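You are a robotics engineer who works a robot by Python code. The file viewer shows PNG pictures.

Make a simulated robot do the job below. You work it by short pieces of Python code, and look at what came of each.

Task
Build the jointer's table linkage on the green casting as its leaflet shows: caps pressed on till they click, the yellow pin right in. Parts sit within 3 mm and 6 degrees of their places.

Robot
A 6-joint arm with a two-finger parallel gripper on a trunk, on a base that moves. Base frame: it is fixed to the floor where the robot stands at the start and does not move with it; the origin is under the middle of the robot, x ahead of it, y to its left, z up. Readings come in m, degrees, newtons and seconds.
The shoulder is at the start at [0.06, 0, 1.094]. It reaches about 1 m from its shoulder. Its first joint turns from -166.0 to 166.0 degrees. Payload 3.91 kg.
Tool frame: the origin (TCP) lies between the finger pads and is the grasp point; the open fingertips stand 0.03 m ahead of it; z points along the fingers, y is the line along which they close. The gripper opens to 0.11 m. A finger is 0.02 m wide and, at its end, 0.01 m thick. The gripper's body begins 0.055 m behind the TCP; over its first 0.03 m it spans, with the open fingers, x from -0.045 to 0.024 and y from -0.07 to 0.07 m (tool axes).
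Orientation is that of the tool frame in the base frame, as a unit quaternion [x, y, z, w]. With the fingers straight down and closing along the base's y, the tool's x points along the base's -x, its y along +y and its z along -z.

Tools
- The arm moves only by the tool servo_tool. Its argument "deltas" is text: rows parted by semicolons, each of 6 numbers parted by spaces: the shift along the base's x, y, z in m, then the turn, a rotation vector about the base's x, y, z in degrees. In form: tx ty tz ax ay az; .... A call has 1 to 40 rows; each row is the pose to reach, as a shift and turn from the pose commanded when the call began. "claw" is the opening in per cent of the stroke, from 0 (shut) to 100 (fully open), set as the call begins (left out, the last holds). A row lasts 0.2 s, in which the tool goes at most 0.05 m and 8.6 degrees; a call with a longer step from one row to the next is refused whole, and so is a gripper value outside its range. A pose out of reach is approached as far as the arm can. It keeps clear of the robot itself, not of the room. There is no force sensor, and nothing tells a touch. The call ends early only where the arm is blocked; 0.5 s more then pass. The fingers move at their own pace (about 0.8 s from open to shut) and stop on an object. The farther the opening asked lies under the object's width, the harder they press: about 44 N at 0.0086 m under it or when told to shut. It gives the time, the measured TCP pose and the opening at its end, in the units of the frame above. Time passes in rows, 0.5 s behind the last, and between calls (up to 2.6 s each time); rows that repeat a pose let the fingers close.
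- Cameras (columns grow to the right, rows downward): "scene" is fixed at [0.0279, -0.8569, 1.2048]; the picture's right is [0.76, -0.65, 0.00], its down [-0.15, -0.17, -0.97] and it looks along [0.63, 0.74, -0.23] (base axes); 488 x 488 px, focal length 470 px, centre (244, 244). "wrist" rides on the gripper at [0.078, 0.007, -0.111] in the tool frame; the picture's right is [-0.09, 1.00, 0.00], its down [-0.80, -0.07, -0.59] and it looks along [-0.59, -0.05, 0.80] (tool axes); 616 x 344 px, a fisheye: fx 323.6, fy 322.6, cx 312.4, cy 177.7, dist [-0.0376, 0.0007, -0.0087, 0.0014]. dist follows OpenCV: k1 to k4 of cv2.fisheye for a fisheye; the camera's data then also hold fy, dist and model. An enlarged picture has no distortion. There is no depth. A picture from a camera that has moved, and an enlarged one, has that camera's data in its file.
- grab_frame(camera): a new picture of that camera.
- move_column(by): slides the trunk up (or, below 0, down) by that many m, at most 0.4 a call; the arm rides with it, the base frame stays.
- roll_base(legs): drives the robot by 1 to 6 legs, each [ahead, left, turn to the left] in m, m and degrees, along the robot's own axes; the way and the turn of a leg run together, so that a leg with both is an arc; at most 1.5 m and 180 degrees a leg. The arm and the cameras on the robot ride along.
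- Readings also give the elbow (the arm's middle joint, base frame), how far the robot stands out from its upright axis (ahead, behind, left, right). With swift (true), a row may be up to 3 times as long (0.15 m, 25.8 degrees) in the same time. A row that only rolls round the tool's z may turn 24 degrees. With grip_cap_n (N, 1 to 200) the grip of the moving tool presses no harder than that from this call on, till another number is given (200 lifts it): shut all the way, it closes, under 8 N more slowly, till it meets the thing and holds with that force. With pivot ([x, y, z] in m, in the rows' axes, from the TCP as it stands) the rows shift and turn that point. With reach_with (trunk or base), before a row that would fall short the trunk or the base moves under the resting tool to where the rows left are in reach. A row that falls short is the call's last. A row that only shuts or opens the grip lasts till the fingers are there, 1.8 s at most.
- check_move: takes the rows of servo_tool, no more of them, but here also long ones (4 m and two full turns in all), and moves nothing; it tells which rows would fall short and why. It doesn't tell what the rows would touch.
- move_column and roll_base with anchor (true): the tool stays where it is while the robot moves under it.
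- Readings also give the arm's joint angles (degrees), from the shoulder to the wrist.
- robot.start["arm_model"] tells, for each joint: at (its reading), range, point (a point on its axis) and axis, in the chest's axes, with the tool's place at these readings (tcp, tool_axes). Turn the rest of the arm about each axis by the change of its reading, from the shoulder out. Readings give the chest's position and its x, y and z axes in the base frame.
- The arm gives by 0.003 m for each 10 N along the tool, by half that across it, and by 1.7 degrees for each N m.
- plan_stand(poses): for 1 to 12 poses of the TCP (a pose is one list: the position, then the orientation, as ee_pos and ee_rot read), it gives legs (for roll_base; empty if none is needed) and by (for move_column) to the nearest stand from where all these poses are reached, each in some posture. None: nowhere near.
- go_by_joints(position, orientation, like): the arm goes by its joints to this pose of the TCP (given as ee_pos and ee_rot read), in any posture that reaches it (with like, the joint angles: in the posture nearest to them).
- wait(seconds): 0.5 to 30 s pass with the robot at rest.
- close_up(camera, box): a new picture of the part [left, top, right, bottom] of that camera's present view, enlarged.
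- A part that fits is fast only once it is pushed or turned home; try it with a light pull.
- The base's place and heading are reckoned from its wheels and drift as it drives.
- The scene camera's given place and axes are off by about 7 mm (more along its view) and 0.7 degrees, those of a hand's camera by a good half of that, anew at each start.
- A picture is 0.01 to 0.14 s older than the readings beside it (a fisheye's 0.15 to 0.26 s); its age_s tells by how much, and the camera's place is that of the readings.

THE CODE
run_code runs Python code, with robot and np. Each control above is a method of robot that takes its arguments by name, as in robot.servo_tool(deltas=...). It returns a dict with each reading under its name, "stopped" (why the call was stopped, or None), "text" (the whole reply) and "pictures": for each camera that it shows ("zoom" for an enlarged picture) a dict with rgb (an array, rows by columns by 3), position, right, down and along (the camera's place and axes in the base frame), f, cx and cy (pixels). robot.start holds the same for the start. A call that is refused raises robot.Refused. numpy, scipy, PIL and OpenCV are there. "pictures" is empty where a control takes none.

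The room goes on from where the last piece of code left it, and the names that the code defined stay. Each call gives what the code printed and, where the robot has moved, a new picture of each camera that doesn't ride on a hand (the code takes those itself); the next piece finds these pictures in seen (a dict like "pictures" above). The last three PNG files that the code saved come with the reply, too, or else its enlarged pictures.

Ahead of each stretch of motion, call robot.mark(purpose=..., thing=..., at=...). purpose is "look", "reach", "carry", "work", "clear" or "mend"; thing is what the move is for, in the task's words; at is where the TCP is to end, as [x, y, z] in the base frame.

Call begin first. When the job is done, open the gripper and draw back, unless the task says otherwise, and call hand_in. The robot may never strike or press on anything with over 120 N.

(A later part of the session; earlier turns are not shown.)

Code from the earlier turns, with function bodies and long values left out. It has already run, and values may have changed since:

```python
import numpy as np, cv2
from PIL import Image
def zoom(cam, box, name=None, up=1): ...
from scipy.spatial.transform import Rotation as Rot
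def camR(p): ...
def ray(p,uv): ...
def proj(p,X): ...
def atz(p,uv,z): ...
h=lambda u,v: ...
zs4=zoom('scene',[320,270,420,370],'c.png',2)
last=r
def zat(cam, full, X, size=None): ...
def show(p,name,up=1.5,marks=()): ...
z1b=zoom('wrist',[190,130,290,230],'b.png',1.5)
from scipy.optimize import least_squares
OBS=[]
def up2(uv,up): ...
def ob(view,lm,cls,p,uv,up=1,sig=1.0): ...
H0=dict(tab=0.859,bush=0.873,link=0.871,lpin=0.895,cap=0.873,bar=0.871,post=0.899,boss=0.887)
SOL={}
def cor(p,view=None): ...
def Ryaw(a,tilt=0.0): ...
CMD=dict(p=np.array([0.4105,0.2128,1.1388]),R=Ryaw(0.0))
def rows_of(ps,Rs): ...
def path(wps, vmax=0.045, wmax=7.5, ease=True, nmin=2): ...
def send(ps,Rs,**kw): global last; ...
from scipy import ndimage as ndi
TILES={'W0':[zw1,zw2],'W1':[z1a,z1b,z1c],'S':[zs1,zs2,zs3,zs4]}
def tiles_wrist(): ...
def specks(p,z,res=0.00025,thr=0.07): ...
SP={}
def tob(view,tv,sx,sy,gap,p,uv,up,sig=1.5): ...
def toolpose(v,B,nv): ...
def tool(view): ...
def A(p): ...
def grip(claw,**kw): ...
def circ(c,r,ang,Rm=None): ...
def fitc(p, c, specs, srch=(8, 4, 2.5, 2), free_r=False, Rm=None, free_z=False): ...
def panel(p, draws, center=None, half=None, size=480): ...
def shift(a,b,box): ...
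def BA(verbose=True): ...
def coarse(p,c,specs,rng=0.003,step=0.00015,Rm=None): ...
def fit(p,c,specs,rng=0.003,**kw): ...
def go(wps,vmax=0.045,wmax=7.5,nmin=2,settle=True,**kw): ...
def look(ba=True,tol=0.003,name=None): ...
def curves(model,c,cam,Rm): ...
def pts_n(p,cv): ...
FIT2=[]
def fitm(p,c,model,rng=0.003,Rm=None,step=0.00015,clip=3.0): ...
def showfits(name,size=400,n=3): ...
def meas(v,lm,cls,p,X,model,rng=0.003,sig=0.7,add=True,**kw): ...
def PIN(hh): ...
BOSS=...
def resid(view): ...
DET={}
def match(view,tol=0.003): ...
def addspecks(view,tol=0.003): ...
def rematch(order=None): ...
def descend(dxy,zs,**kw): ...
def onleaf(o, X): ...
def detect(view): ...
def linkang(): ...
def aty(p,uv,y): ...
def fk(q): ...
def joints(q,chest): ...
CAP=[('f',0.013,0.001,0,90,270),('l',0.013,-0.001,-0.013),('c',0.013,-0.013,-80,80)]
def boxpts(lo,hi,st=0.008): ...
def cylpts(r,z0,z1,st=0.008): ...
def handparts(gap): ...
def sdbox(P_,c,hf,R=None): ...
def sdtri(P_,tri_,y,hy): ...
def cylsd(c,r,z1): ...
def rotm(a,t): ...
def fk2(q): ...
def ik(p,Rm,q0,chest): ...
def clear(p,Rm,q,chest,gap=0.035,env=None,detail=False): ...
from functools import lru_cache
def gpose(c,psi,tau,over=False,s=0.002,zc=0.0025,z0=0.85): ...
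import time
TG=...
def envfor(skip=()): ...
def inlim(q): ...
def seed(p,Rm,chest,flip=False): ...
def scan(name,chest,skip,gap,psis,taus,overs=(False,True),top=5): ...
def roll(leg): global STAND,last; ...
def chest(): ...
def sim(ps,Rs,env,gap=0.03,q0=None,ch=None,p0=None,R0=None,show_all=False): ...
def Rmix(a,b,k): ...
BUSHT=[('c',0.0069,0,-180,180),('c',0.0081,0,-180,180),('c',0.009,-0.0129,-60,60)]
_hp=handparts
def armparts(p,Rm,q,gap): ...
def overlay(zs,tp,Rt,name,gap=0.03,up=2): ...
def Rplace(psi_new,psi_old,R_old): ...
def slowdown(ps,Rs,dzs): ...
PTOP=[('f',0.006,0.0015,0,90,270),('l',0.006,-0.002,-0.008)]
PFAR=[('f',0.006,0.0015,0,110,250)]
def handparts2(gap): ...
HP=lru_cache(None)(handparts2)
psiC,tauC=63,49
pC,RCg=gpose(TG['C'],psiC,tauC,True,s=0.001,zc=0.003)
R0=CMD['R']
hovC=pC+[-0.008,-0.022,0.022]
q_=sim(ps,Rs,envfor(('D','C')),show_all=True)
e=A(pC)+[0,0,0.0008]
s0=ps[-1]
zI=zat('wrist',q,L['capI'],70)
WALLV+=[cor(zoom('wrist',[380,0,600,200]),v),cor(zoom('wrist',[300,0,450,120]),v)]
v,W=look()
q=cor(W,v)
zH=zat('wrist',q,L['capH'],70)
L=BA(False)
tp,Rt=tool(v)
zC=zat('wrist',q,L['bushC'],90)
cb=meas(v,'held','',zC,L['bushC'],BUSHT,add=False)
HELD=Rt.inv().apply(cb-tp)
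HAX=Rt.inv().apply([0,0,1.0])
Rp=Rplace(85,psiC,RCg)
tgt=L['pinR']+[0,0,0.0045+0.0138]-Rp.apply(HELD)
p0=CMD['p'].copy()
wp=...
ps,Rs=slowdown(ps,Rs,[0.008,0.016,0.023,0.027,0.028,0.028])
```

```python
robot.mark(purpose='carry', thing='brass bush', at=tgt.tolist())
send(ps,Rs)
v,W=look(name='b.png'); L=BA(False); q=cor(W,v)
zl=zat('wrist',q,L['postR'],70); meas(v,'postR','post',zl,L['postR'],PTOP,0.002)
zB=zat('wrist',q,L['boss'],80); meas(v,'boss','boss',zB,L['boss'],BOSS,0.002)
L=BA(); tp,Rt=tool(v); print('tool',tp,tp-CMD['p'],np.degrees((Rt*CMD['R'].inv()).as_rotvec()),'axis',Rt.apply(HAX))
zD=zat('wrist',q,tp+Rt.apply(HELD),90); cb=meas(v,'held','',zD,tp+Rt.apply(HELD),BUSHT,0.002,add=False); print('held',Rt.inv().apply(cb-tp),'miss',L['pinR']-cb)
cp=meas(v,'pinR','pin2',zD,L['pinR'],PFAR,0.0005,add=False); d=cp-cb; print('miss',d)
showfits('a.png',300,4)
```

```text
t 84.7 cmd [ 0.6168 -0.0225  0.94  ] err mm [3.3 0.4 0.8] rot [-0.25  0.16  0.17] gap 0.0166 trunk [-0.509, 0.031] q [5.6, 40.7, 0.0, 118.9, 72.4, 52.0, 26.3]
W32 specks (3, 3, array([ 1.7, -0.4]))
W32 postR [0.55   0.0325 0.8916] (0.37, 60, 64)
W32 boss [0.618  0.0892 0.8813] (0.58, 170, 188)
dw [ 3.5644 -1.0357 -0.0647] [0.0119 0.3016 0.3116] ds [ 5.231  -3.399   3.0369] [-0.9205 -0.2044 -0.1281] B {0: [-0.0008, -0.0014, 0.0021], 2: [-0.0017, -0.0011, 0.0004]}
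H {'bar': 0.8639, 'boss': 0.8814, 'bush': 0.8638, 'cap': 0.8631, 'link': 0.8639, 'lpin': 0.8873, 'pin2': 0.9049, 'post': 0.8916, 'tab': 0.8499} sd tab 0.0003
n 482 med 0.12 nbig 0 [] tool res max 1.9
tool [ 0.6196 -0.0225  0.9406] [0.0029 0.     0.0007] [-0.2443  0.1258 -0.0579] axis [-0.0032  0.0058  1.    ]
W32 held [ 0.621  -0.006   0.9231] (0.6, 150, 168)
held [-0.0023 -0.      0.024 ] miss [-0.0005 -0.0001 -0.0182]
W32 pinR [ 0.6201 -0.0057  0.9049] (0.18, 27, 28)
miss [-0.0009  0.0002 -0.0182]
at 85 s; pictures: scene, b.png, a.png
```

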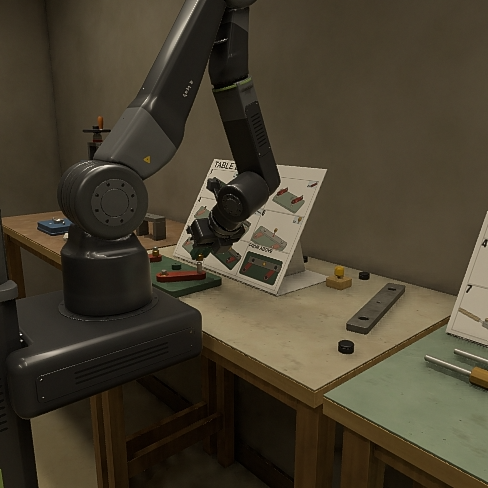

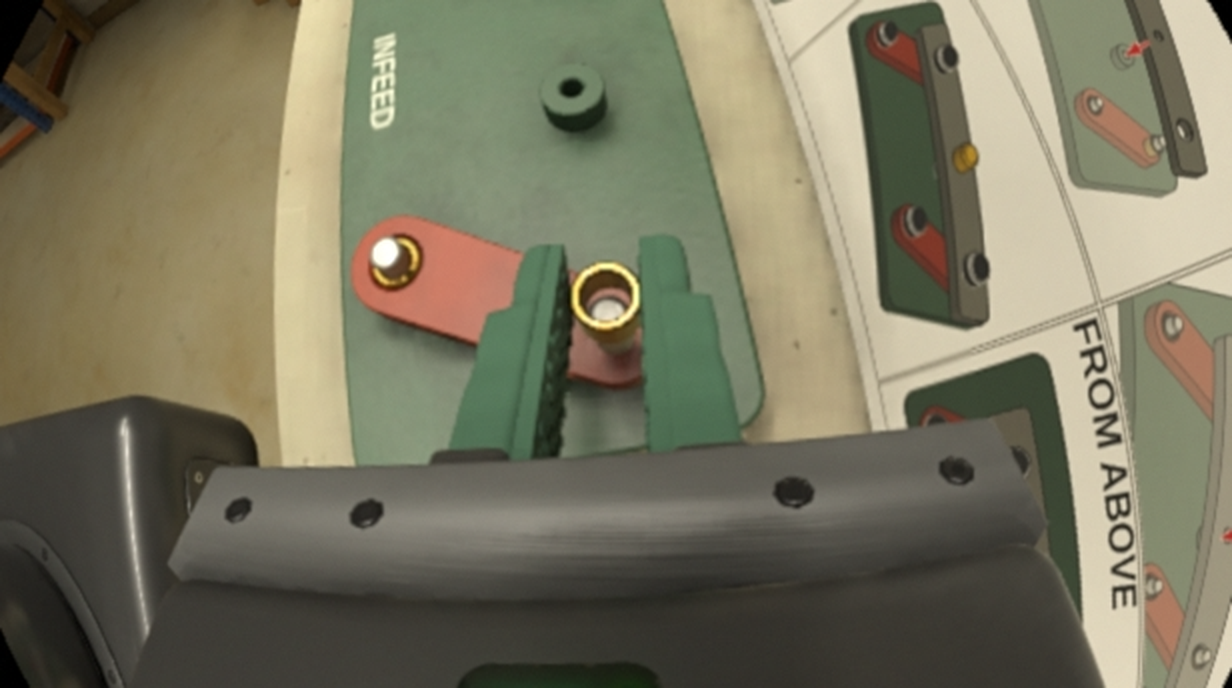

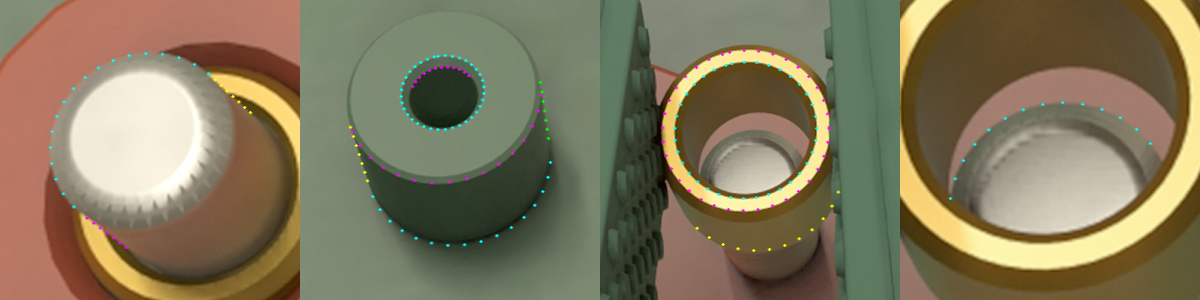

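```python
descend([-0.0008,0.0001],[0.001,0.0025,0.004,0.006,0.010,0.016,0.022,0.0265,0.0284,0.0284])
v,W=look(); L=BA(False); q=cor(W,v)
zl=zat('wrist',q,L['postR'],70); meas(v,'postR','post',zl,L['postR'],PTOP,0.002)
zB=zat('wrist',q,L['boss'],80); meas(v,'boss','boss',zB,L['boss'],BOSS,0.002); L=BA(False); FIT2.clear()
tp,Rt=tool(v); print('tool',tp,tp-CMD['p'])
zD=zat('wrist',q,tp+Rt.apply(HELD),90); cb=meas(v,'held','',zD,tp+Rt.apply(HELD),BUSHT[:2],0.002,add=False); print(Rt.inv().apply(cb-tp))
cp=meas(v,'pinR','pin2',zD,L['pinR'],[('f',0.006,0.0015,0,60,300)],0.0012,add=False); print('miss',cp-cb)
zb=zoom('scene',[335,265,415,345]); qb=cor(zb)
BH=[('c',0.0108,0,-180,180),('c',0.0093,-0.0015,120,240)]; BM=[('c',0.0058,0,-180,180),('c',0.0043,-0.0015,120,240)]
for k,m in (('barH1',BH),('barH2',BM),('barH3',BH)): print(k,L[k],fitm(qb,L[k],m))
showfits('a.png',300,5)
print([atz(cor(zs4),h(*u),0.8639) for u in [(258,517),(468,562),(833,155),(662,126)]])
```

```text
t 86.7 cmd [ 0.616  -0.0224  0.9116] err mm [ 2.5 -0.3  0.8] rot [-0.07  0.19  0.1 ] gap 0.0166 trunk [-0.509, 0.031] q [6.5, 46.8, 0.0, 118.3, 75.8, 50.8, 19.4]
W33 specks (4, 4, array([ 1., -1.]))
W33 postR [0.5501 0.0325 0.8916] (0.38, 60, 64)
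W33 boss [0.618  0.089  0.8814] (0.57, 153, 188)
tool [ 0.6186 -0.0233  0.9138] [ 0.0026 -0.0009  0.0023]
W33 held [ 0.6199 -0.0067  0.8963] (0.56, 110, 144)
[-0.0023 -0.0001  0.0241]
W33 pinR [ 0.6199 -0.0066  0.9052] (0.21, 45, 48)
miss [0.     0.0001 0.0089]
barH1 [ 0.7242 -0.383   0.8639] (array([ 0.7242, -0.3829,  0.8639]), (0.21, 95, 96))
barH2 [ 0.8146 -0.3546  0.8639] (array([ 0.8147, -0.3546,  0.8639]), (0.04, 94, 96))
barH3 [ 0.9049 -0.3264  0.8639] (array([ 0.905 , -0.3263,  0.8639]), (0.22, 94, 96))
[array([ 0.6817, -0.3768,  0.8639]), array([ 0.6946, -0.4136,  0.8639]), array([ 0.9452, -0.3338,  0.8639]), array([ 0.9331, -0.2972,  0.8639])]
at 87 s; pictures: scene, a.png
```

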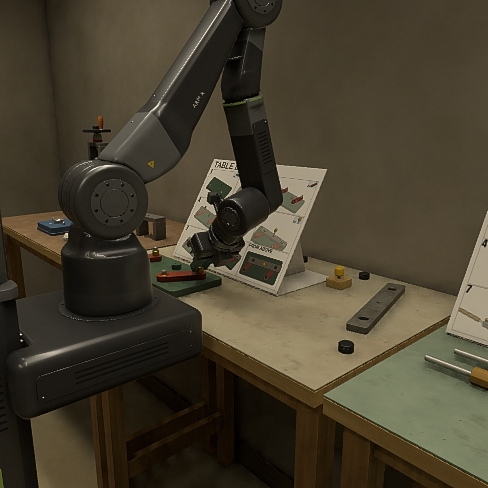

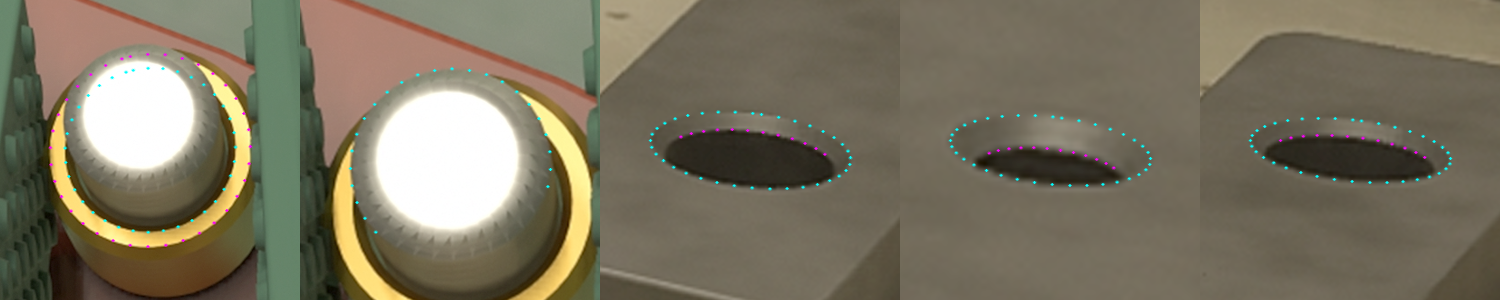

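```python
PINR=cp.copy()
u=L['barH3'][:2]-L['barH1'][:2]; angB=np.degrees(np.arctan2(u[1],u[0])); print(angB,np.linalg.norm(u))
OFF=np.array([0.0015,-0.0005,0.0005]); p0=CMD['p'].copy(); R0=CMD['R']; RB=Ryaw(angB)
tgt=np.r_[L['barH2'][:2],0.883]
wp=[(p0+[0,-0.006,0.035],R0),([0.635,-0.13,0.985],Rmix(R0,RB,0.25)),([0.72,-0.30,0.985],Rmix(R0,RB,0.7)),(A(tgt)+[-0.004,0.001,0.045],RB),(A(tgt),RB)]
ps,Rs=path(wp); sim(ps,Rs,envfor(('D','C')),gap=0.058); print(robot.check_move(deltas=rows_of(ps,Rs))['text'])
```

```text
17.39520238519937 0.18937336477186625
rows 20 max joint step 9.5 worst (62, 9, [('fing/board', 62), ('body/board', 79), ('fore/board', 111)]) end [('fing/block', 77), ('fore/board', 83), ('body/ypin', 92)] [ 18.  53.   0.  86.  -0.  41. -35.]
every row is in reach
at 87 s; pictures: scene
```

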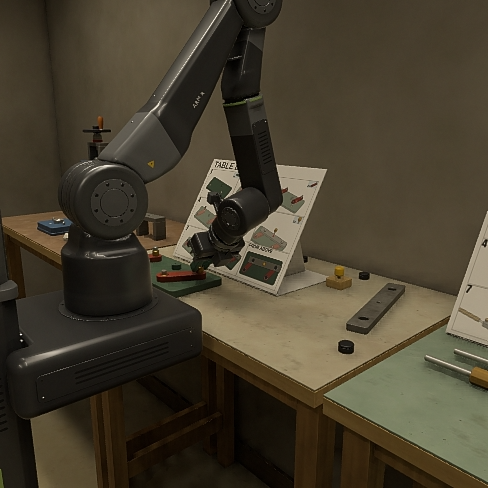

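```python
robot.mark(purpose='clear', thing='brass bush', at=(p0+[0,-0.006,0.035]).tolist())
grip(54)
v,W=look(); L=BA(False); q=cor(W,v)
zl=zat('wrist',q,L['postR'],70); meas(v,'postR','post',zl,L['postR'],PTOP,0.002)
zB=zat('wrist',q,L['boss'],80); meas(v,'boss','boss',zB,L['boss'],BOSS,0.002); L=BA(False); FIT2.clear()
zD=zat('wrist',q,PINR,90); PINR=meas(v,'pinR','pin2',zD,PINR,[('f',0.006,0.0015,0,60,300)],0.0012,add=False)
robot.mark(purpose='reach', thing='grey bar', at=tgt.tolist())
go(wp)
v,W=look(name='b.png'); L=BA(False); q=cor(W,v); tp,Rt=tool(v); print('tool',tp,tp-CMD['p'],np.degrees((Rt*CMD['R'].inv()).as_rotvec()))
zm=zat('wrist',q,L['barH2'],80); cm=meas(v,'barH2','bar',zm,L['barH2'],BM); print(Rt.inv().apply(cm-tp))
showfits('a.png',300,5)
```

```text
t 87.7 cmd [ 0.616  -0.0224  0.9116] err mm [ 2.4 -0.7  0.4] rot [-0.17  0.3   0.06] gap 0.0596 trunk [-0.509, 0.031] q [6.6, 47.0, 0.0, 118.3, 75.8, 50.9, 19.4]
W34 specks (3, 3, array([ 1.5, -0.2]))
W34 postR [0.5502 0.0323 0.8917] (0.39, 60, 64)
W34 boss [0.6181 0.0888 0.8814] (0.62, 161, 188)
W34 pinR [ 0.6199 -0.0066  0.9052] (0.22, 42, 48)
t 92.2 cmd [ 0.8131 -0.3541  0.8825] err mm [ 2.6 -0.6  0.7] rot [-0.24  0.08 -0.15] gap 0.0596 trunk [-0.509, 0.031] q [18.3, 53.2, 0.0, 85.3, -0.4, 41.4, -35.2]
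W35 specks (3, 35, array([ 4.6, -4.2]))
tool [ 0.8198 -0.3596  0.8844] [ 0.0067 -0.0055  0.0019] [-0.303   0.0205 -0.2472]
W35 barH2 [ 0.8171 -0.3573  0.8638] (0.35, 14, 96)
[0.0018 0.0031 0.0206]
at 92 s; pictures: scene, b.png, a.png
```

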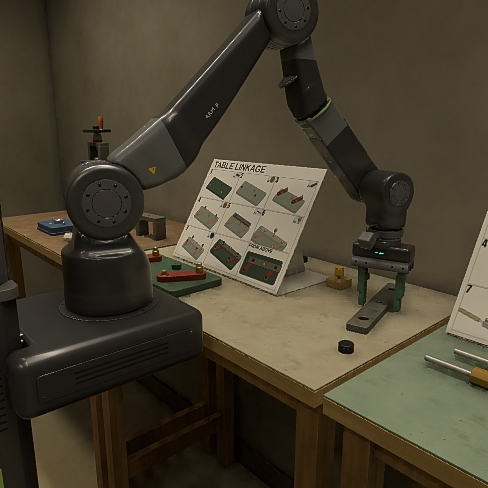

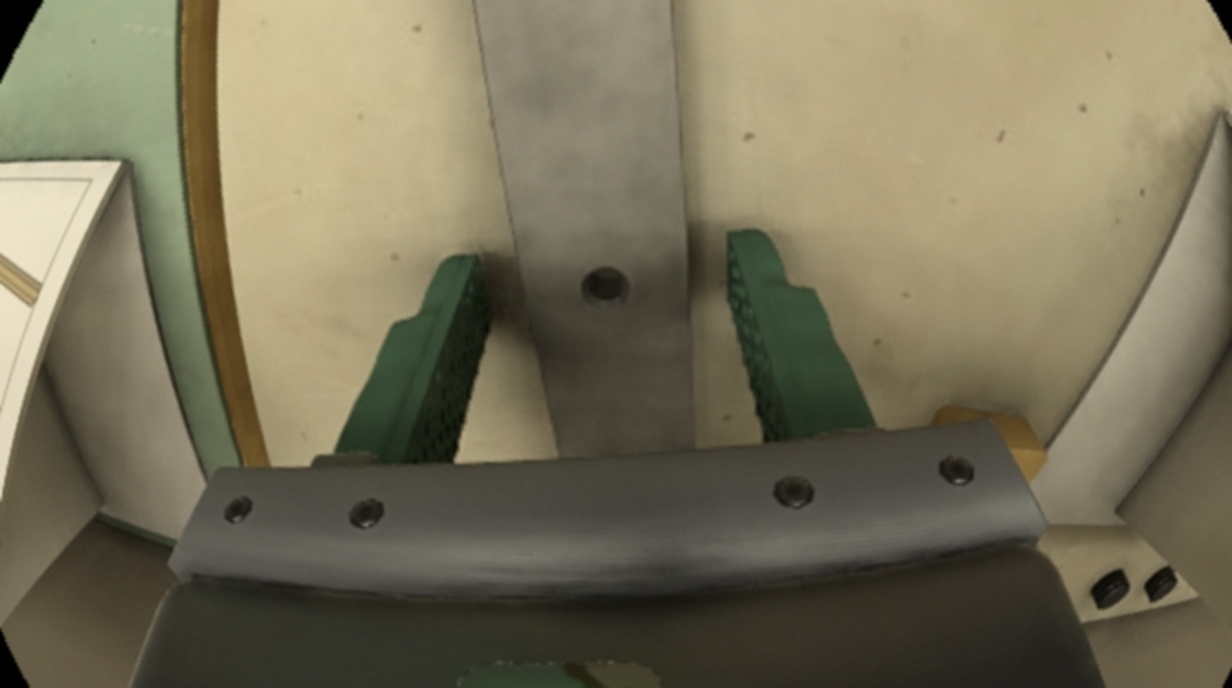

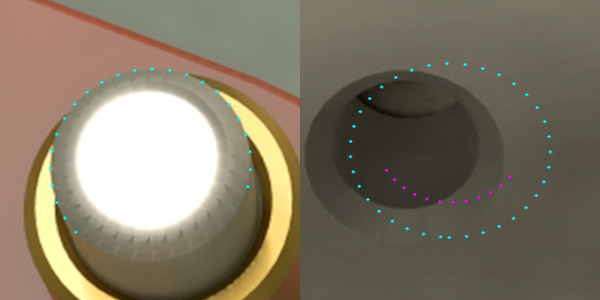

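```python
def drop(view):
    OBS[:]=[o for o in OBS if o[0]!=view]; SOL['nv'][view]=np.zeros(6); used={o[1] for o in OBS}
    for k in list(SP):
        if k not in used: SP[k]=np.array([9.,9.])
drop(v); L=BA(False); q=cor(W,v); tp,Rt=tool(v); print(tp,tp-CMD['p'])
cm=meas(v,'barH2','bar',zm,L['barH2'],BM,0.004); print(Rt.inv().apply(cm-tp))
detect(v); im=cv2.resize(W['rgb'],None,fx=2,fy=2,interpolation=cv2.INTER_CUBIC)
for c_,s_ in DET[v]:
    u_=proj(q,q['position']+camR(q).T@c_)*2; cv2.circle(im,(int(u_[0]),int(u_[1])),6,(255,0,0),1)
for k,X in SP.items():
    if X[0]<2:
        u_=proj(q,np.r_[X,0.85])*2; cv2.circle(im,(int(u_[0]),int(u_[1])),3,(0,0,255),1)
Image.fromarray(im).save('b.png'); showfits('a.png',300)
```

```text
[ 0.8171 -0.3565  0.8843] [ 0.004  -0.0024  0.0018]
W35 barH2 [ 0.8152 -0.3567  0.8639] (0.2, 95, 96)
[0.0018 0.0004 0.0205]
at 92 s; pictures: b.png, a.png
```

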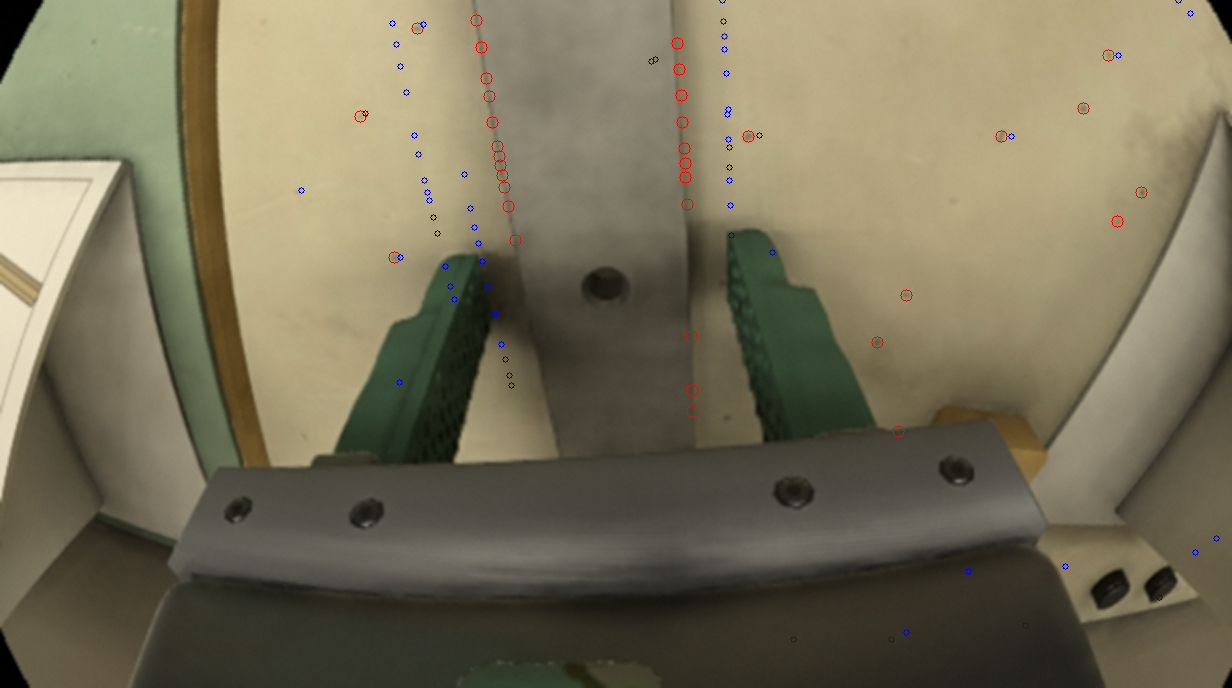

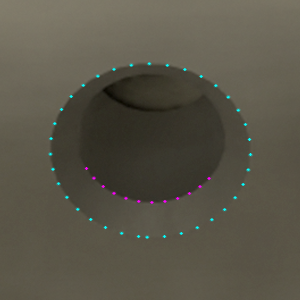

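```python
def specks(p,z,res=0.00025,thr=0.06):
    Hh,Ww=p['rgb'].shape[:2]; cs=[]
    for uv in [(0,0),(Ww,0),(0,Hh),(Ww,Hh),(Ww/2,Hh/2)]:
        o,d=ray(p,uv); t=(z-o[2])/min(d[2],-0.05); cs.append(o+d*t)
    cs=np.array(cs); lo=np.maximum(cs.min(0)[:2],[0.46,-0.48]); hi=np.minimum(cs.max(0)[:2],[1.0,0.34])
    if (hi-lo).min()<0.01: return []
    xs=np.arange(lo[0],hi[0],res); ys=np.arange(lo[1],hi[1],res)
    G=np.stack(list(np.meshgrid(xs,ys,indexing='ij'))+[np.full((len(xs),len(ys)),z)],-1)
    uv=proj(p,G).astype(np.float32)
    im=cv2.remap(p['rgb'].astype(np.float32),uv[...,0],uv[...,1],cv2.INTER_LINEAR,borderValue=0)
    g=im.mean(2); r_,g_,b_=im[...,0],im[...,1],im[...,2]
    ok=((g>55)&(np.abs(r_/(g_+1)-1.08)<0.12)&(b_/(g_+1)>0.6)&(b_/(g_+1)<0.87)).astype(np.uint8)
    ok=cv2.morphologyEx(ok,cv2.MORPH_CLOSE,np.ones((7,7),np.uint8)); ok=cv2.distanceTransform(np.pad(ok,1),cv2.DIST_L2,3)[1:-1,1:-1]>0.005/res
    lg=np.log(g+5); D=cv2.GaussianBlur(lg,(0,0),0.0018/res)-cv2.GaussianBlur(lg,(0,0),0.0005/res)
    pk=(D==cv2.dilate(D,np.ones((15,15),np.uint8)))&(D>thr)&ok; out=[]
    a=np.linspace(0,2*np.pi,32,endpoint=False)
    for i,j in zip(*np.nonzero(pk)):
        if min(i,j)<12 or i>D.shape[0]-13 or j>D.shape[1]-13: continue
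        if D[(i+11*np.cos(a)).round().astype(int),(j+11*np.sin(a)).round().astype(int)].max()>0.4*D[i,j]: continue
        w=np.clip(D[i-8:i+9,j-8:j+9]-0.4*D[i,j],0,None)
        ci,cj=ndi.center_of_mass(w); out.append(np.array([xs[i]+(ci-8)*res,ys[j]+(cj-8)*res,z]))
    return out
t0=time.time()
for vv in list(DET): detect(vv)
rematch([x for x in DET if x!='S']+['S']); L=BA(); print(time.time()-t0, len(SP))
print([(x[0],x[2]) for x in resid(v)]); tp,Rt=tool(v); print(tp,tp-CMD['p'])
```

```text
dw [ 3.5613 -1.0015 -0.1937] [0.0154 0.3111 0.3069] ds [ 5.4051 -3.3848  2.4532] [-0.9175 -0.2103 -0.136 ] B {0: [-0.0011, -0.0013, 0.0022], 2: [-0.0015, -0.0009, 0.0003]}
H {'bar': 0.8638, 'boss': 0.8814, 'bush': 0.8638, 'cap': 0.8631, 'link': 0.8639, 'lpin': 0.8873, 'pin2': 0.9052, 'post': 0.8916, 'tab': 0.8498} sd tab 0.0003
n 494 med 0.11 nbig 0 [] tool res max 1.9
17.12593722343445 88
[('barH2', [0.0, -0.0]), ('k75', [-0.0, -0.0]), ('k77', [-0.0, -0.0]), ('k78', [-0.1, 0.0]), ('k58', [0.1, 0.2]), ('k43', [0.1, -0.1]), ('k56', [0.4, -0.0])]
[ 0.8159 -0.3546  0.8859] [ 0.0028 -0.0005  0.0034]
at 92 s; pictures: none, as the robot has not moved
```

```python
d=L['barH2']-tp; print(d,Rt.inv().apply(d))
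p1=CMD['p']+[d[0],d[1],-0.0018]
send([p1]*5,[CMD['R']]*5,claw=0)
v,W=look(); L=BA(False); q=cor(W,v); tp,Rt=tool(v); print('tool',tp,tp-CMD['p'],np.degrees((Rt*CMD['R'].inv()).as_rotvec()))
zbar=zoom('wrist',[210,0,400,190]); qb=cor(zbar,v)
def barpose(qb,c0,Rb,hw=0.021):
    c,st=fitm(qb,c0,BM,0.003,Rm=Rb)
    def edges(xa,xb): return [('p',[[x,s*hw,-0.0004] for x in np.linspace(xa,xb,25)]) for s in (-1,1)]
    im=ndi.gaussian_filter(np.sqrt(qb['rgb'].astype(float)+4)*20,(1,1,0)); out=[]
    for s in (-1,1):
        xs=np.linspace(-0.066,-0.016,26); ys=s*hw+np.arange(-0.002,0.002,0.00005); G=c+np.stack([xs[:,None]+0*ys,ys[None]+0*xs[:,None],np.full((len(xs),len(ys)),-0.0004)],-1)@Rb.T
        uv=proj(qb,G); V=np.stack([ndi.map_coordinates(im[...,k],[uv[...,1],uv[...,0]],order=1) for k in range(3)],-1); g=np.linalg.norm(np.gradient(V,axis=1),axis=2)
        ye=ys[g.argmax(1)]; f_=least_squares(lambda a:a[0]+a[1]*xs-ye,[np.median(ye),0],loss='cauchy',f_scale=0.0001); out.append(f_.x)
        FIT2.append((qb,[c+np.c_[xs,f_.x[0]+f_.x[1]*xs,0*xs-0.0004]@Rb.T]))
    return c,st,np.array(out)
Rb=Rot.from_euler('z',angB,degrees=True).as_matrix()
cm,st,e=barpose(qb,L['barH2'],Rb); print(cm,st,e*[1000,57.3])
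HELD=Rt.inv().apply(cm-tp); RBH=Rt.inv()*Rot.from_euler('z',angB+np.degrees(e[:,1].mean()),degrees=True); print(HELD,RBH.apply([1,0,0]))
showfits('a.png',400)
```

```text
[-0.0009  0.     -0.0221] [0.0008 0.0003 0.0221]
t 93.3 cmd [ 0.8122 -0.3541  0.8807] err mm [ 5.2 -2.   0.8] rot [-0.15  0.21 -0.15] gap 0.0398 trunk [-0.509, 0.031] q [18.3, 53.4, 0.0, 85.3, -0.3, 41.3, -35.2]
W36 specks (15, 15, array([-0.7,  1.8]))
tool [ 0.8163 -0.3544  0.8814] [ 0.0041 -0.0003  0.0007] [-0.1722  0.1517 -0.2763]
[ 0.8151 -0.3548  0.8638] (0.2, 93, 96) [[-19.8847  -0.0889]
 [ 19.6434  -0.0591]]
[ 0.0012 -0.      0.0176] [-1.      0.0035 -0.0034]
at 93 s; pictures: scene, a.png
```

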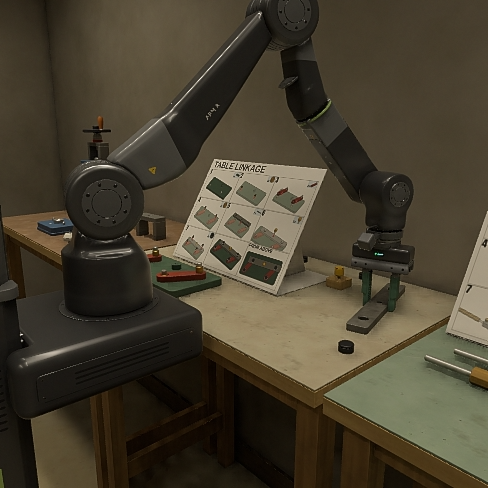

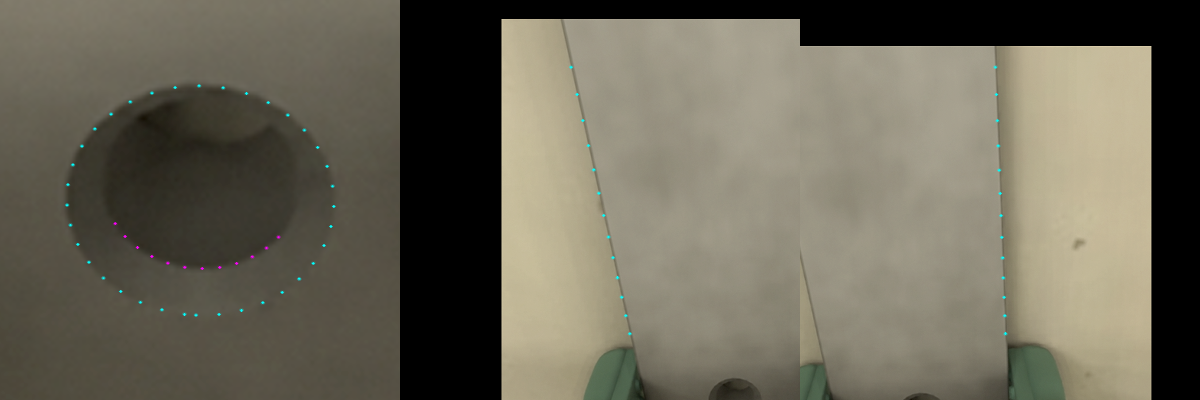

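```python
PINL=np.array([0.6159,0.1844,0.905]); angT=np.degrees(np.arctan2(*(PINL-PINR)[1::-1])); mid=(PINL+PINR)/2; print(angT,mid,L['boss'])
Rp=Rot.from_euler('z',angT+0.1,degrees=True)*RBH.inv(); Rp=Rot.from_rotvec(np.radians([0.1,-0.15,0]))*Rp
OFF=np.array([0.0025,0.0,0.0]); tgt=np.r_[mid[:2],0.905+0.010+0.014]-Rp.apply(HELD); p0=CMD['p'].copy(); R0=CMD['R']
cloud=HELD+RBH.apply(boxpts([-0.135,-0.02,-0.014],[0.135,0.02,0]))
HPsave=HP; HP=lambda g: dict(HPsave(g),fing=np.concatenate([HPsave(g)['fing'],cloud]))
env=envfor(('D','C')); c_=chest()
env['shelf']=lambda P_: sdbox(P_,c_+[0.03,0,-0.225],np.array([0.14,0.115,0.045])); env['armbase']=cylsd(c_+[0.06,0,0],0.085,1.17); env['capN']=cylsd(L['capN'],0.013,0.864); env['pinR']=cylsd(PINR,0.006,0.905); env['pinL']=cylsd(PINL,0.006,0.905)
wp=[(p0+[-0.003,0,0.04],R0),([0.72,-0.335,0.965],Rmix(R0,Rp,0.3)),([0.635,-0.22,0.97],Rmix(R0,Rp,0.8)),([0.616,-0.03,0.968],Rp),(A(tgt)+[0,0,0.018],Rp)]
ps,Rs=path(wp,vmax=0.04,wmax=6); ps,Rs=slowdown(ps,Rs,[0.006,0.012,0.016,0.018,0.018,0.018])
sim(ps,Rs,env,gap=0.04,show_all=True); HP=HPsave; print(robot.check_move(deltas=rows_of(ps,Rs))['text'])
```

```text
91.198975927524 [0.6179 0.0889 0.9051] [0.6181 0.0892 0.8814]
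0 [ 0.812 -0.354  0.9  ] True True [ 18.  51.   0.  86.  -0.  43. -36.] [('fing/wall', 59), ('fing/capN', 59), ('fing/capF', 67)]
1 [ 0.8   -0.353  0.935] True True [ 19.  46.   0.  88.  -0.  46. -37.] [('fing/capN', 57), ('fing/wall', 65), ('fing/block', 67)]
2 [ 0.775 -0.349  0.95 ] True True [ 19.  43.   0.  92.  -0.  45. -44.] [('fing/ypin', 58), ('fing/capN', 60), ('fing/block', 61)]
3 [ 0.752 -0.344  0.958] True True [ 19.  40.   0.  96.  -0.  44. -50.] [('fing/ypin', 46), ('fing/block', 61), ('fing/capN', 63)]
4 [ 0.731 -0.339  0.963] True True [ 20.  37.   0. 100.  -0.  43. -56.] [('fing/ypin', 46), ('fing/block', 61), ('fing/capN', 65)]
5 [ 0.713 -0.331  0.966] True True [ 19.  36.   0. 103.  -0.  41. -61.] [('fing/ypin', 55), ('fing/block', 66), ('fing/capN', 68)]
6 [ 0.697 -0.321  0.967] True True [ 19.  34.   0. 106.  -0.  40. -66.] [('fing/board', 35), ('fing/ypin', 67), ('fing/capN', 71)]
7 [ 0.682 -0.308  0.968] True True [ 18.  32.   0. 109.  -0.  39. -71.] [('fing/board', 16), ('fing/capN', 72), ('fing/ypin', 84)]
8 [ 0.669 -0.292  0.969] True True [ 16.  30.   0. 112.  -0.  37. -75.] [('fing/board', 11), ('fing/capN', 73), ('fing/gus', 81)]
9 [ 0.656 -0.273  0.969] True True [ 13.  29.   0. 115.  -0.  36. -78.] [('fing/board', 9), ('fing/capN', 73), ('fing/gus', 76)]
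10 [ 0.645 -0.25   0.97 ] True True [ 10.  27.   0. 119.  -0.  34. -80.] [('fing/board', 30), ('fing/gus', 62), ('fing/capN', 76)]
11 [ 0.635 -0.219  0.97 ] True True [  4.  25.   0. 122.  -0.  33. -80.] [('fing/board', 50), ('fing/gus', 55), ('fing/capN', 86)]
12 [ 0.628 -0.181  0.97 ] True True [ -3.  24.   0. 124.  -0.  31. -78.] [('fing/pinR', 48), ('fing/board', 75), ('fing/gus', 81)]
13 [ 0.623 -0.143  0.969] True True [-11.  24.   0. 126.  -0.  31. -73.] [('fing/pinR', 33), ('fing/board', 87), ('fing/gus', 93)]
14 [ 0.62  -0.105  0.969] True True [-20.  23.   0. 126.  -0.  30. -68.] [('fing/pinR', 33), ('fing/board', 89), ('fing/gus', 94)]
15 [ 0.617 -0.067  0.969] True True [-27.  24.   0. 125.  -0.  31. -63.] [('fing/pinR', 32), ('fing/board', 92), ('fing/gus', 93)]
16 [ 0.616 -0.029  0.968] True True [-34.  25.   0. 124.  -1.  31. -56.] [('fing/pinR', 31), ('fing/pinL', 80), ('fing/board', 93)]
17 [0.616 0.01  0.967] True True [-40.  26.   0. 121.  -1.  32. -50.] [('fing/pinR', 31), ('fing/pinL', 62), ('fing/board', 93)]
18 [0.615 0.048 0.966] True True [-46.  28.   0. 118.  -1.  34. -45.] [('fing/pinR', 29), ('fing/pinL', 30), ('fing/board', 93)]
19 [0.615 0.077 0.965] True True [-49.  29.   0. 116.  -1.  35. -42.] [('fing/pinR', 28), ('fing/pinL', 29), ('fing/board', 92)]
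20 [0.615 0.09  0.965] True True [-51.  30.   0. 114.  -1.  35. -40.] [('fing/pinR', 28), ('fing/pinL', 28), ('fing/board', 92)]
21 [0.615 0.09  0.959] True True [-51.  31.   0. 114.  -1.  34. -40.] [('fing/pinR', 22), ('fing/pinL', 22), ('fing/board', 89)]
22 [0.615 0.09  0.953] True True [-51.  32.   0. 115.  -1.  33. -40.] [('fing/pinR', 16), ('fing/pinL', 16), ('fing/board', 86)]
23 [0.615 0.09  0.949] True True [-51.  33.   0. 115.  -1.  33. -40.] [('fing/pinR', 12), ('fing/pinL', 12), ('fing/board', 84)]
24 [0.615 0.09  0.947] True True [-51.  33.   0. 115.  -1.  32. -40.] [('fing/pinR', 10), ('fing/pinL', 10), ('fing/board', 83)]
25 [0.615 0.09  0.947] True True [-51.  33.   0. 115.  -1.  32. -40.] [('fing/pinR', 10), ('fing/pinL', 10), ('fing/board', 83)]
26 [0.615 0.09  0.947] True True [-51.  33.   0. 115.  -1.  32. -40.] [('fing/pinR', 10), ('fing/pinL', 10), ('fing/board', 83)]
rows 27 max joint step 8.1 worst (9, 9, [('fing/board', 9), ('fing/capN', 73), ('fing/gus', 76)]) end [('fing/pinR', 10), ('fing/pinL', 10), ('fing/board', 83)] [-51.  33.   0. 115.  -1.  32. -40.]
every row is in reach
at 93 s; pictures: scene
```

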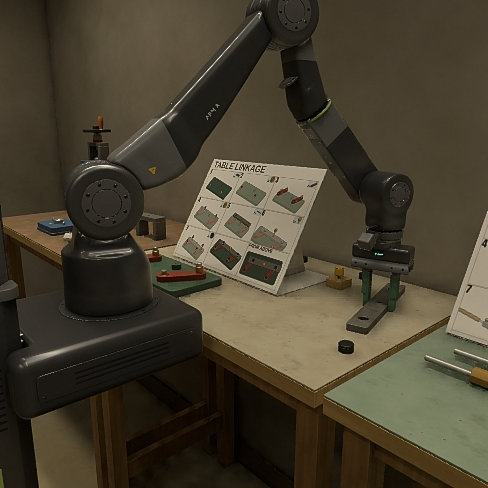

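```python
HP=lambda g: dict(HPsave(g),fing=np.concatenate([HPsave(g)['fing'],cloud]))
wp=[(p0+[-0.003,0,0.04],R0),([0.69,-0.345,0.965],Rmix(R0,Rp,0.3)),([0.612,-0.235,0.97],Rmix(R0,Rp,0.8)),([0.613,-0.03,0.968],Rp),(A(tgt)+[0,0,0.018],Rp)]
ps,Rs=path(wp,vmax=0.04,wmax=6); ps,Rs=slowdown(ps,Rs,[0.006,0.012,0.016,0.018,0.018,0.018])
sim(ps[:16],Rs[:16],env,gap=0.04); HP=HPsave
_=sim.__name__
HP=lambda g: dict(HPsave(g),fing=np.concatenate([HPsave(g)['fing'],cloud]))
q_=np.array(last['joint angles']); mn=9
for p_,R_ in zip(ps[:16],Rs[:16]):
    q_,ok=ik(p_,R_.as_matrix(),q_,c_); mn=min(mn,clear(p_,R_.as_matrix(),q_,c_,0.04,env))
HP=HPsave; assert mn>0.025
robot.mark(purpose='carry', thing='grey bar', at=tgt.tolist())
send(ps,Rs)
v,W=look(name='b.png'); L=BA(False); q=cor(W,v); tp,Rt=tool(v); print('tool',tp,tp-CMD['p'],np.degrees((Rt*CMD['R'].inv()).as_rotvec()))
zs=zoom('scene',[140,225,230,305]); show(zs,'c.png',2)
```

```text
rows 16 max joint step 8.6 worst (32, 15, [('fing/pinR', 32), ('fing/board', 97), ('fing/gus', 98)]) end [('fing/pinR', 32), ('fing/board', 97), ('fing/gus', 98)] [-27.  23.   0. 126.  -0.  30. -63.]
t 99.4 cmd [0.6153 0.0901 0.9466] err mm [ 3.2 -0.1  0.4] rot [-0.23 -0.05  0.04] gap 0.0398 trunk [-0.509, 0.031] q [-50.0, 32.8, 0.0, 114.9, -0.8, 32.2, -40.4]
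W37 specks 0
tool [0.6175 0.0891 0.9465] [ 0.0022 -0.0011 -0.0001] [-0.0803 -0.0878 -0.0935]
at 99 s; pictures: scene, b.png, c.png
```

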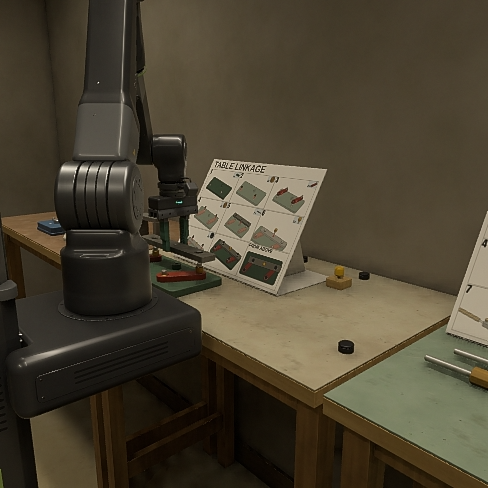

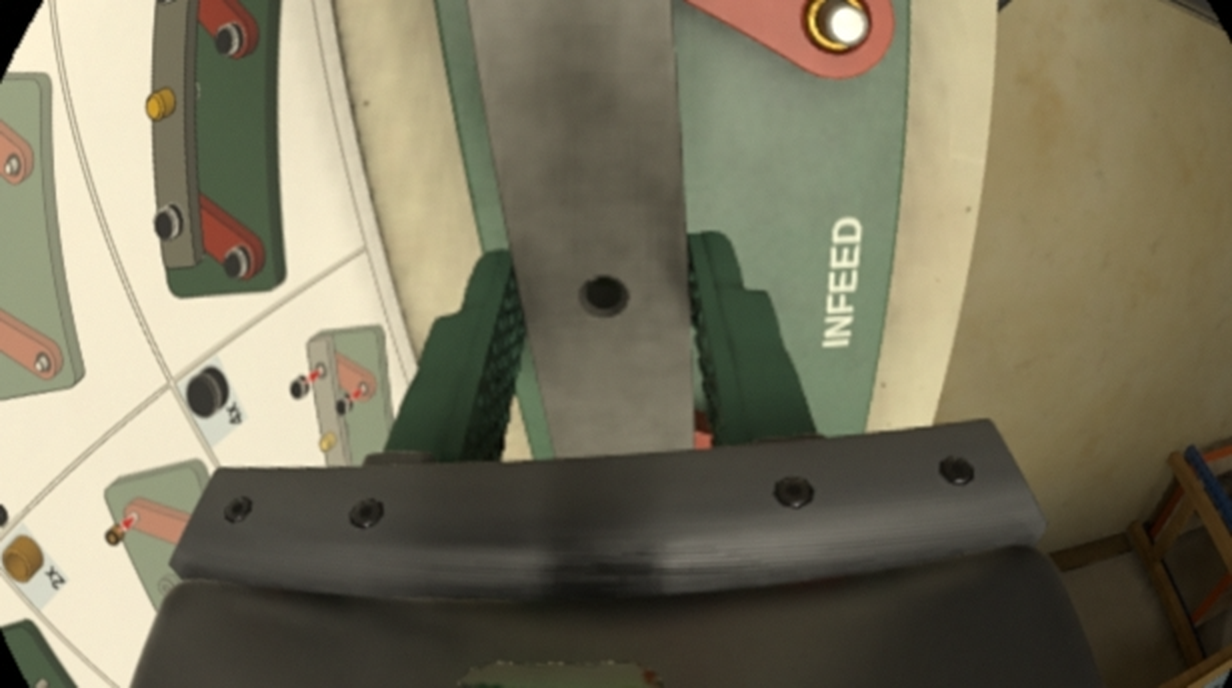

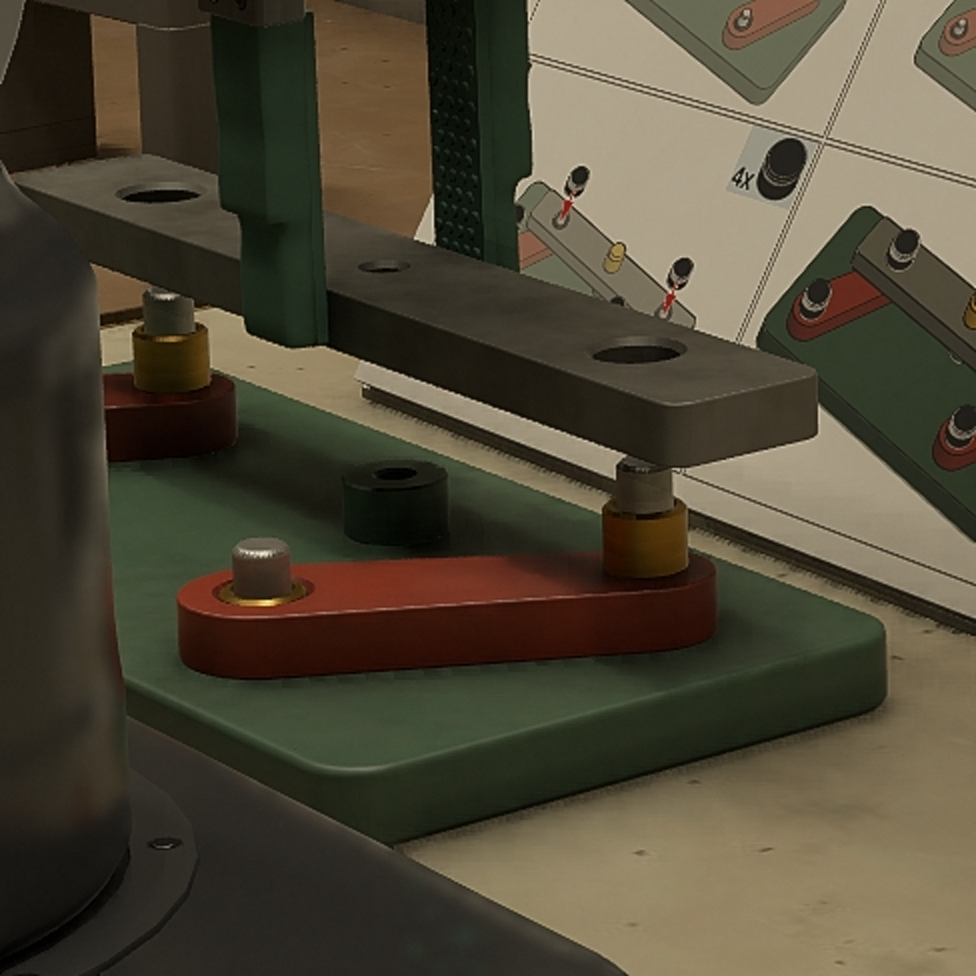

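```python
H0['cast']=0.8676
TX0=atz(cor(z1b,'W1'),up2((758,65),1.5),0.8676); TX1=atz(cor(z1b,'W1'),up2((467,95),1.5),0.8676); print(TX0,TX1)
def letters(view,p):
    q=cor(p,view); res=0.0001; z=SOL['H'].get('cast',0.8676); c=(TX0+TX1)/2
    xs=np.arange(c[0]-0.012,c[0]+0.012,res); ys=np.arange(c[1]-0.036,c[1]+0.036,res)
    G=np.stack(list(np.meshgrid(xs,ys,indexing='ij'))+[np.full((len(xs),len(ys)),z)],-1); uv=proj(q,G).astype(np.float32)
    im=cv2.remap(p['rgb'].astype(np.float32),uv[...,0],uv[...,1],cv2.INTER_LINEAR,borderValue=0)[...,0]
    if (im==0).mean()>0.15: return 0
    bg=np.median(im); fg=np.percentile(im,97); lab,n=ndi.label(im>(bg+fg)/2); sz=ndi.sum(lab>0,lab,range(1,n+1)); ids=[i+1 for i in range(n) if 600<sz[i]<6000]
    if len(ids)!=6 or fg<1.3*bg: return -len(ids)
    cs=sorted(ndi.center_of_mass(lab>0,lab,ids),key=lambda a:-a[1])
    OBS[:]=[o for o in OBS if not (o[0]==view and o[1].startswith('tx'))]
    for k,(i,j) in enumerate(cs):
        if k in (0,2,5): ob(view,'tx%d'%k,'cast',p,proj(q,[xs[0]+i*res,ys[0]+j*res,z]),1,0.7)
    return 6
for vv in ['W1','W5','W6','W7','W10','W11','W14','W15','W16','W17','W32','W33','W34']:
    print(vv,max(letters(vv,p) for p in TILES[vv]),end='; ')
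def fix(v,W,post=None,boss=False,txt=True):
    global L
    q=cor(W,v)
    if txt: print('letters',letters(v,zat('wrist',q,(TX0+TX1)/2,130)))
    for k in (post or []): meas(v,k,'post',zat('wrist',q,L[k],70),L[k],PTOP,0.004)
    if boss: meas(v,'boss','boss',zat('wrist',q,L['boss'],80),L['boss'],BOSS,0.004)
    L=BA(False); tp,Rt=tool(v); print('tool',tp,tp-CMD['p'],np.degrees((Rt*CMD['R'].inv()).as_rotvec()),[(x[0],x[2]) for x in resid(v) if max(map(abs,x[2]))>1]); return tp,Rt
tp,Rt=fix(v,W,['postR']); print(SOL['H'])
def barcheck(v,tp,Rt):
    zbar=zoom('wrist',[210,0,400,190]); Rb=(Rt*RBH).as_matrix(); cm,st,e=barpose(cor(zbar,v),tp+Rt.apply(HELD),Rb,0.02); ax=Rb@np.array([1,e[:,1].mean(),0])
    print('held',Rt.inv().apply(cm-tp),'edges',(e*[1000,57.3]).round(2).tolist(),'axis',np.degrees(np.arctan2(ax[1],ax[0])).round(2),'pitch',np.degrees(ax[2]).round(2),'want',round(angT,2)); print('miss R',PINR-(cm-ax*0.095),'L',PINL-(cm+ax*0.095),'mid',L['boss']-cm); return cm,ax
cm,ax=barcheck(v,tp,Rt); FIT2[:]=FIT2[:2]
zs=zoom('scene',[145,235,225,315]); qs=cor(zs)
def scenecheck(qs,X,model,rng=0.003):
    c,st=fitm(qs,X,model,rng); du=proj(qs,c)-proj(qs,X); s_=np.dot(X-qs['position'],qs['along'])/qs['f']*1000; print('scene minus model mm (right, down)',(du*s_).round(2),st)
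for X,m in ((cm-ax*0.095,BH),(cm+ax*0.095,BH),(PINR,[('l',0.006,-0.002,-0.009),('l',0.009,-0.011,-0.022),('c',0.009,-0.0228,-80,80)]),(PINL,[('l',0.006,-0.002,-0.009),('l',0.009,-0.011,-0.022),('c',0.009,-0.0228,-80,80)])): scenecheck(qs,X,m,0.005)
showfits('a.png',300,3)
```

```text
[0.5379 0.1523 0.8676] [0.539  0.1061 0.8676]
W1 6; W5 0; W6 0; W7 0; W10 6; W11 0; W14 0; W15 0; W16 0; W17 0; W32 6; W33 0; W34 0; letters 6
W37 postR [0.5506 0.0303 0.8917] (0.2, 63, 64)
tool [0.6174 0.0912 0.947 ] [0.0021 0.001  0.0004] [-0.0299 -0.0845 -0.1489] []
{'bar': np.float64(0.8637882586482485), 'boss': np.float64(0.8813849967544015), 'bush': np.float64(0.8637560283451716), 'cap': np.float64(0.8630813142062381), 'cast': np.float64(0.8679647331352214), 'link': np.float64(0.8638753825327895), 'lpin': np.float64(0.8872596272576648), 'pin2': np.float64(0.9052551589542077), 'post': np.float64(0.8916204801591426), 'tab': np.float64(0.8498228539095156)}
held [ 0.0012 -0.      0.0176] edges [[-19.39, 0.03], [19.94, -0.01]] axis 91.16 pitch 0.06 want 91.2
miss R [ 0.0005 -0.0015 -0.0241] L [ 0.0003 -0.0005 -0.0245] mid [ 0.0007 -0.0008 -0.048 ]
scene minus model mm (right, down) [-0.17 -0.17] (0.04, 87, 96)
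scene minus model mm (right, down) [-0.27  0.17] (0.2, 86, 96)
scene minus model mm (right, down) [-0.24  2.27] (0.57, 68, 88)
scene minus model mm (right, down) [-0.32 -0.46] (0.36, 79, 88)
at 99 s; pictures: a.png
```

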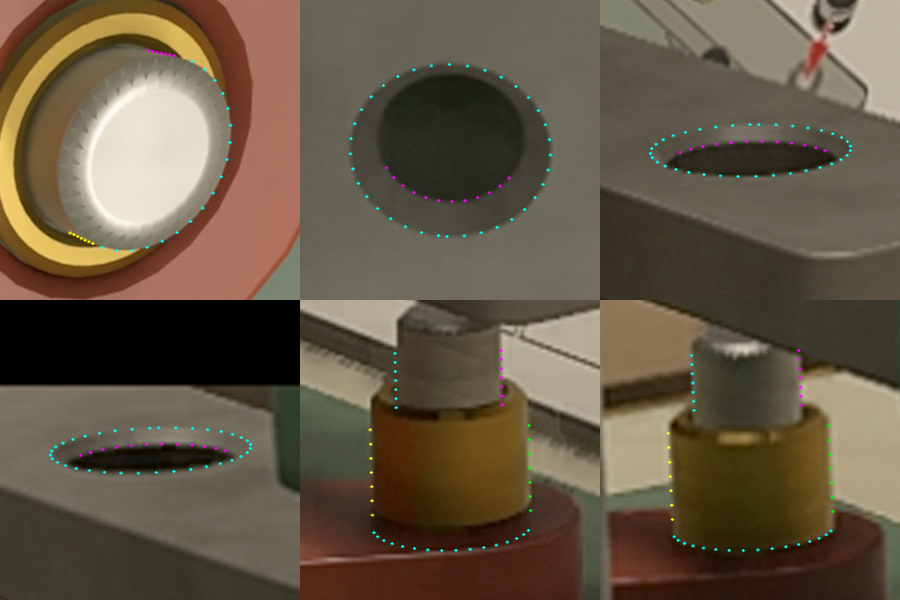

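```python
robot.mark(purpose='carry', thing='grey bar', at=(tp+[0.0005,-0.0009,-0.034]).tolist())
descend([0.0004,-0.0005],[0.003,0.008,0.013,0.017,0.0185,0.0185])
v,W=look(); tp,Rt=fix(v,W,['postR']); cm,ax=barcheck(v,tp,Rt); FIT2[:]=FIT2[:2]
zs=zoom('scene',[145,235,225,315]); qs=cor(zs)
for X,m in ((cm-ax*0.095,BH),(cm+ax*0.095,BH)): scenecheck(qs,X,m,0.004)
showfits('a.png',250,4); show(zs,'c.png',1.5)
```

```text
t 100.8 cmd [0.6157 0.0896 0.9281] err mm [ 2.7 -0.3  0.6] rot [-0.23 -0.05  0.04] gap 0.0398 trunk [-0.509, 0.031] q [-49.8, 35.7, 0.0, 115.3, -0.9, 29.0, -40.4]
W38 specks 0
letters 6
W38 postR [0.55   0.0324 0.8916] (0.21, 61, 64)
tool [0.6191 0.0894 0.9288] [ 0.0034 -0.0003  0.0007] [-0.3143 -0.0381 -0.1143] []
held [ 0.0012 -0.      0.0176] edges [[-19.35, 0.09], [19.74, 0.14]] axis 91.3 pitch -0.22 want 91.2
miss R [-0.0015  0.0003 -0.0063] L [-0.0012  0.0014 -0.0058] mid [-0.0011  0.0011 -0.0298]
scene minus model mm (right, down) [-1.01  0.29] (0.19, 88, 96)
scene minus model mm (right, down) [-0.67 -0.36] (0.19, 84, 96)
at 101 s; pictures: scene, a.png, c.png
```

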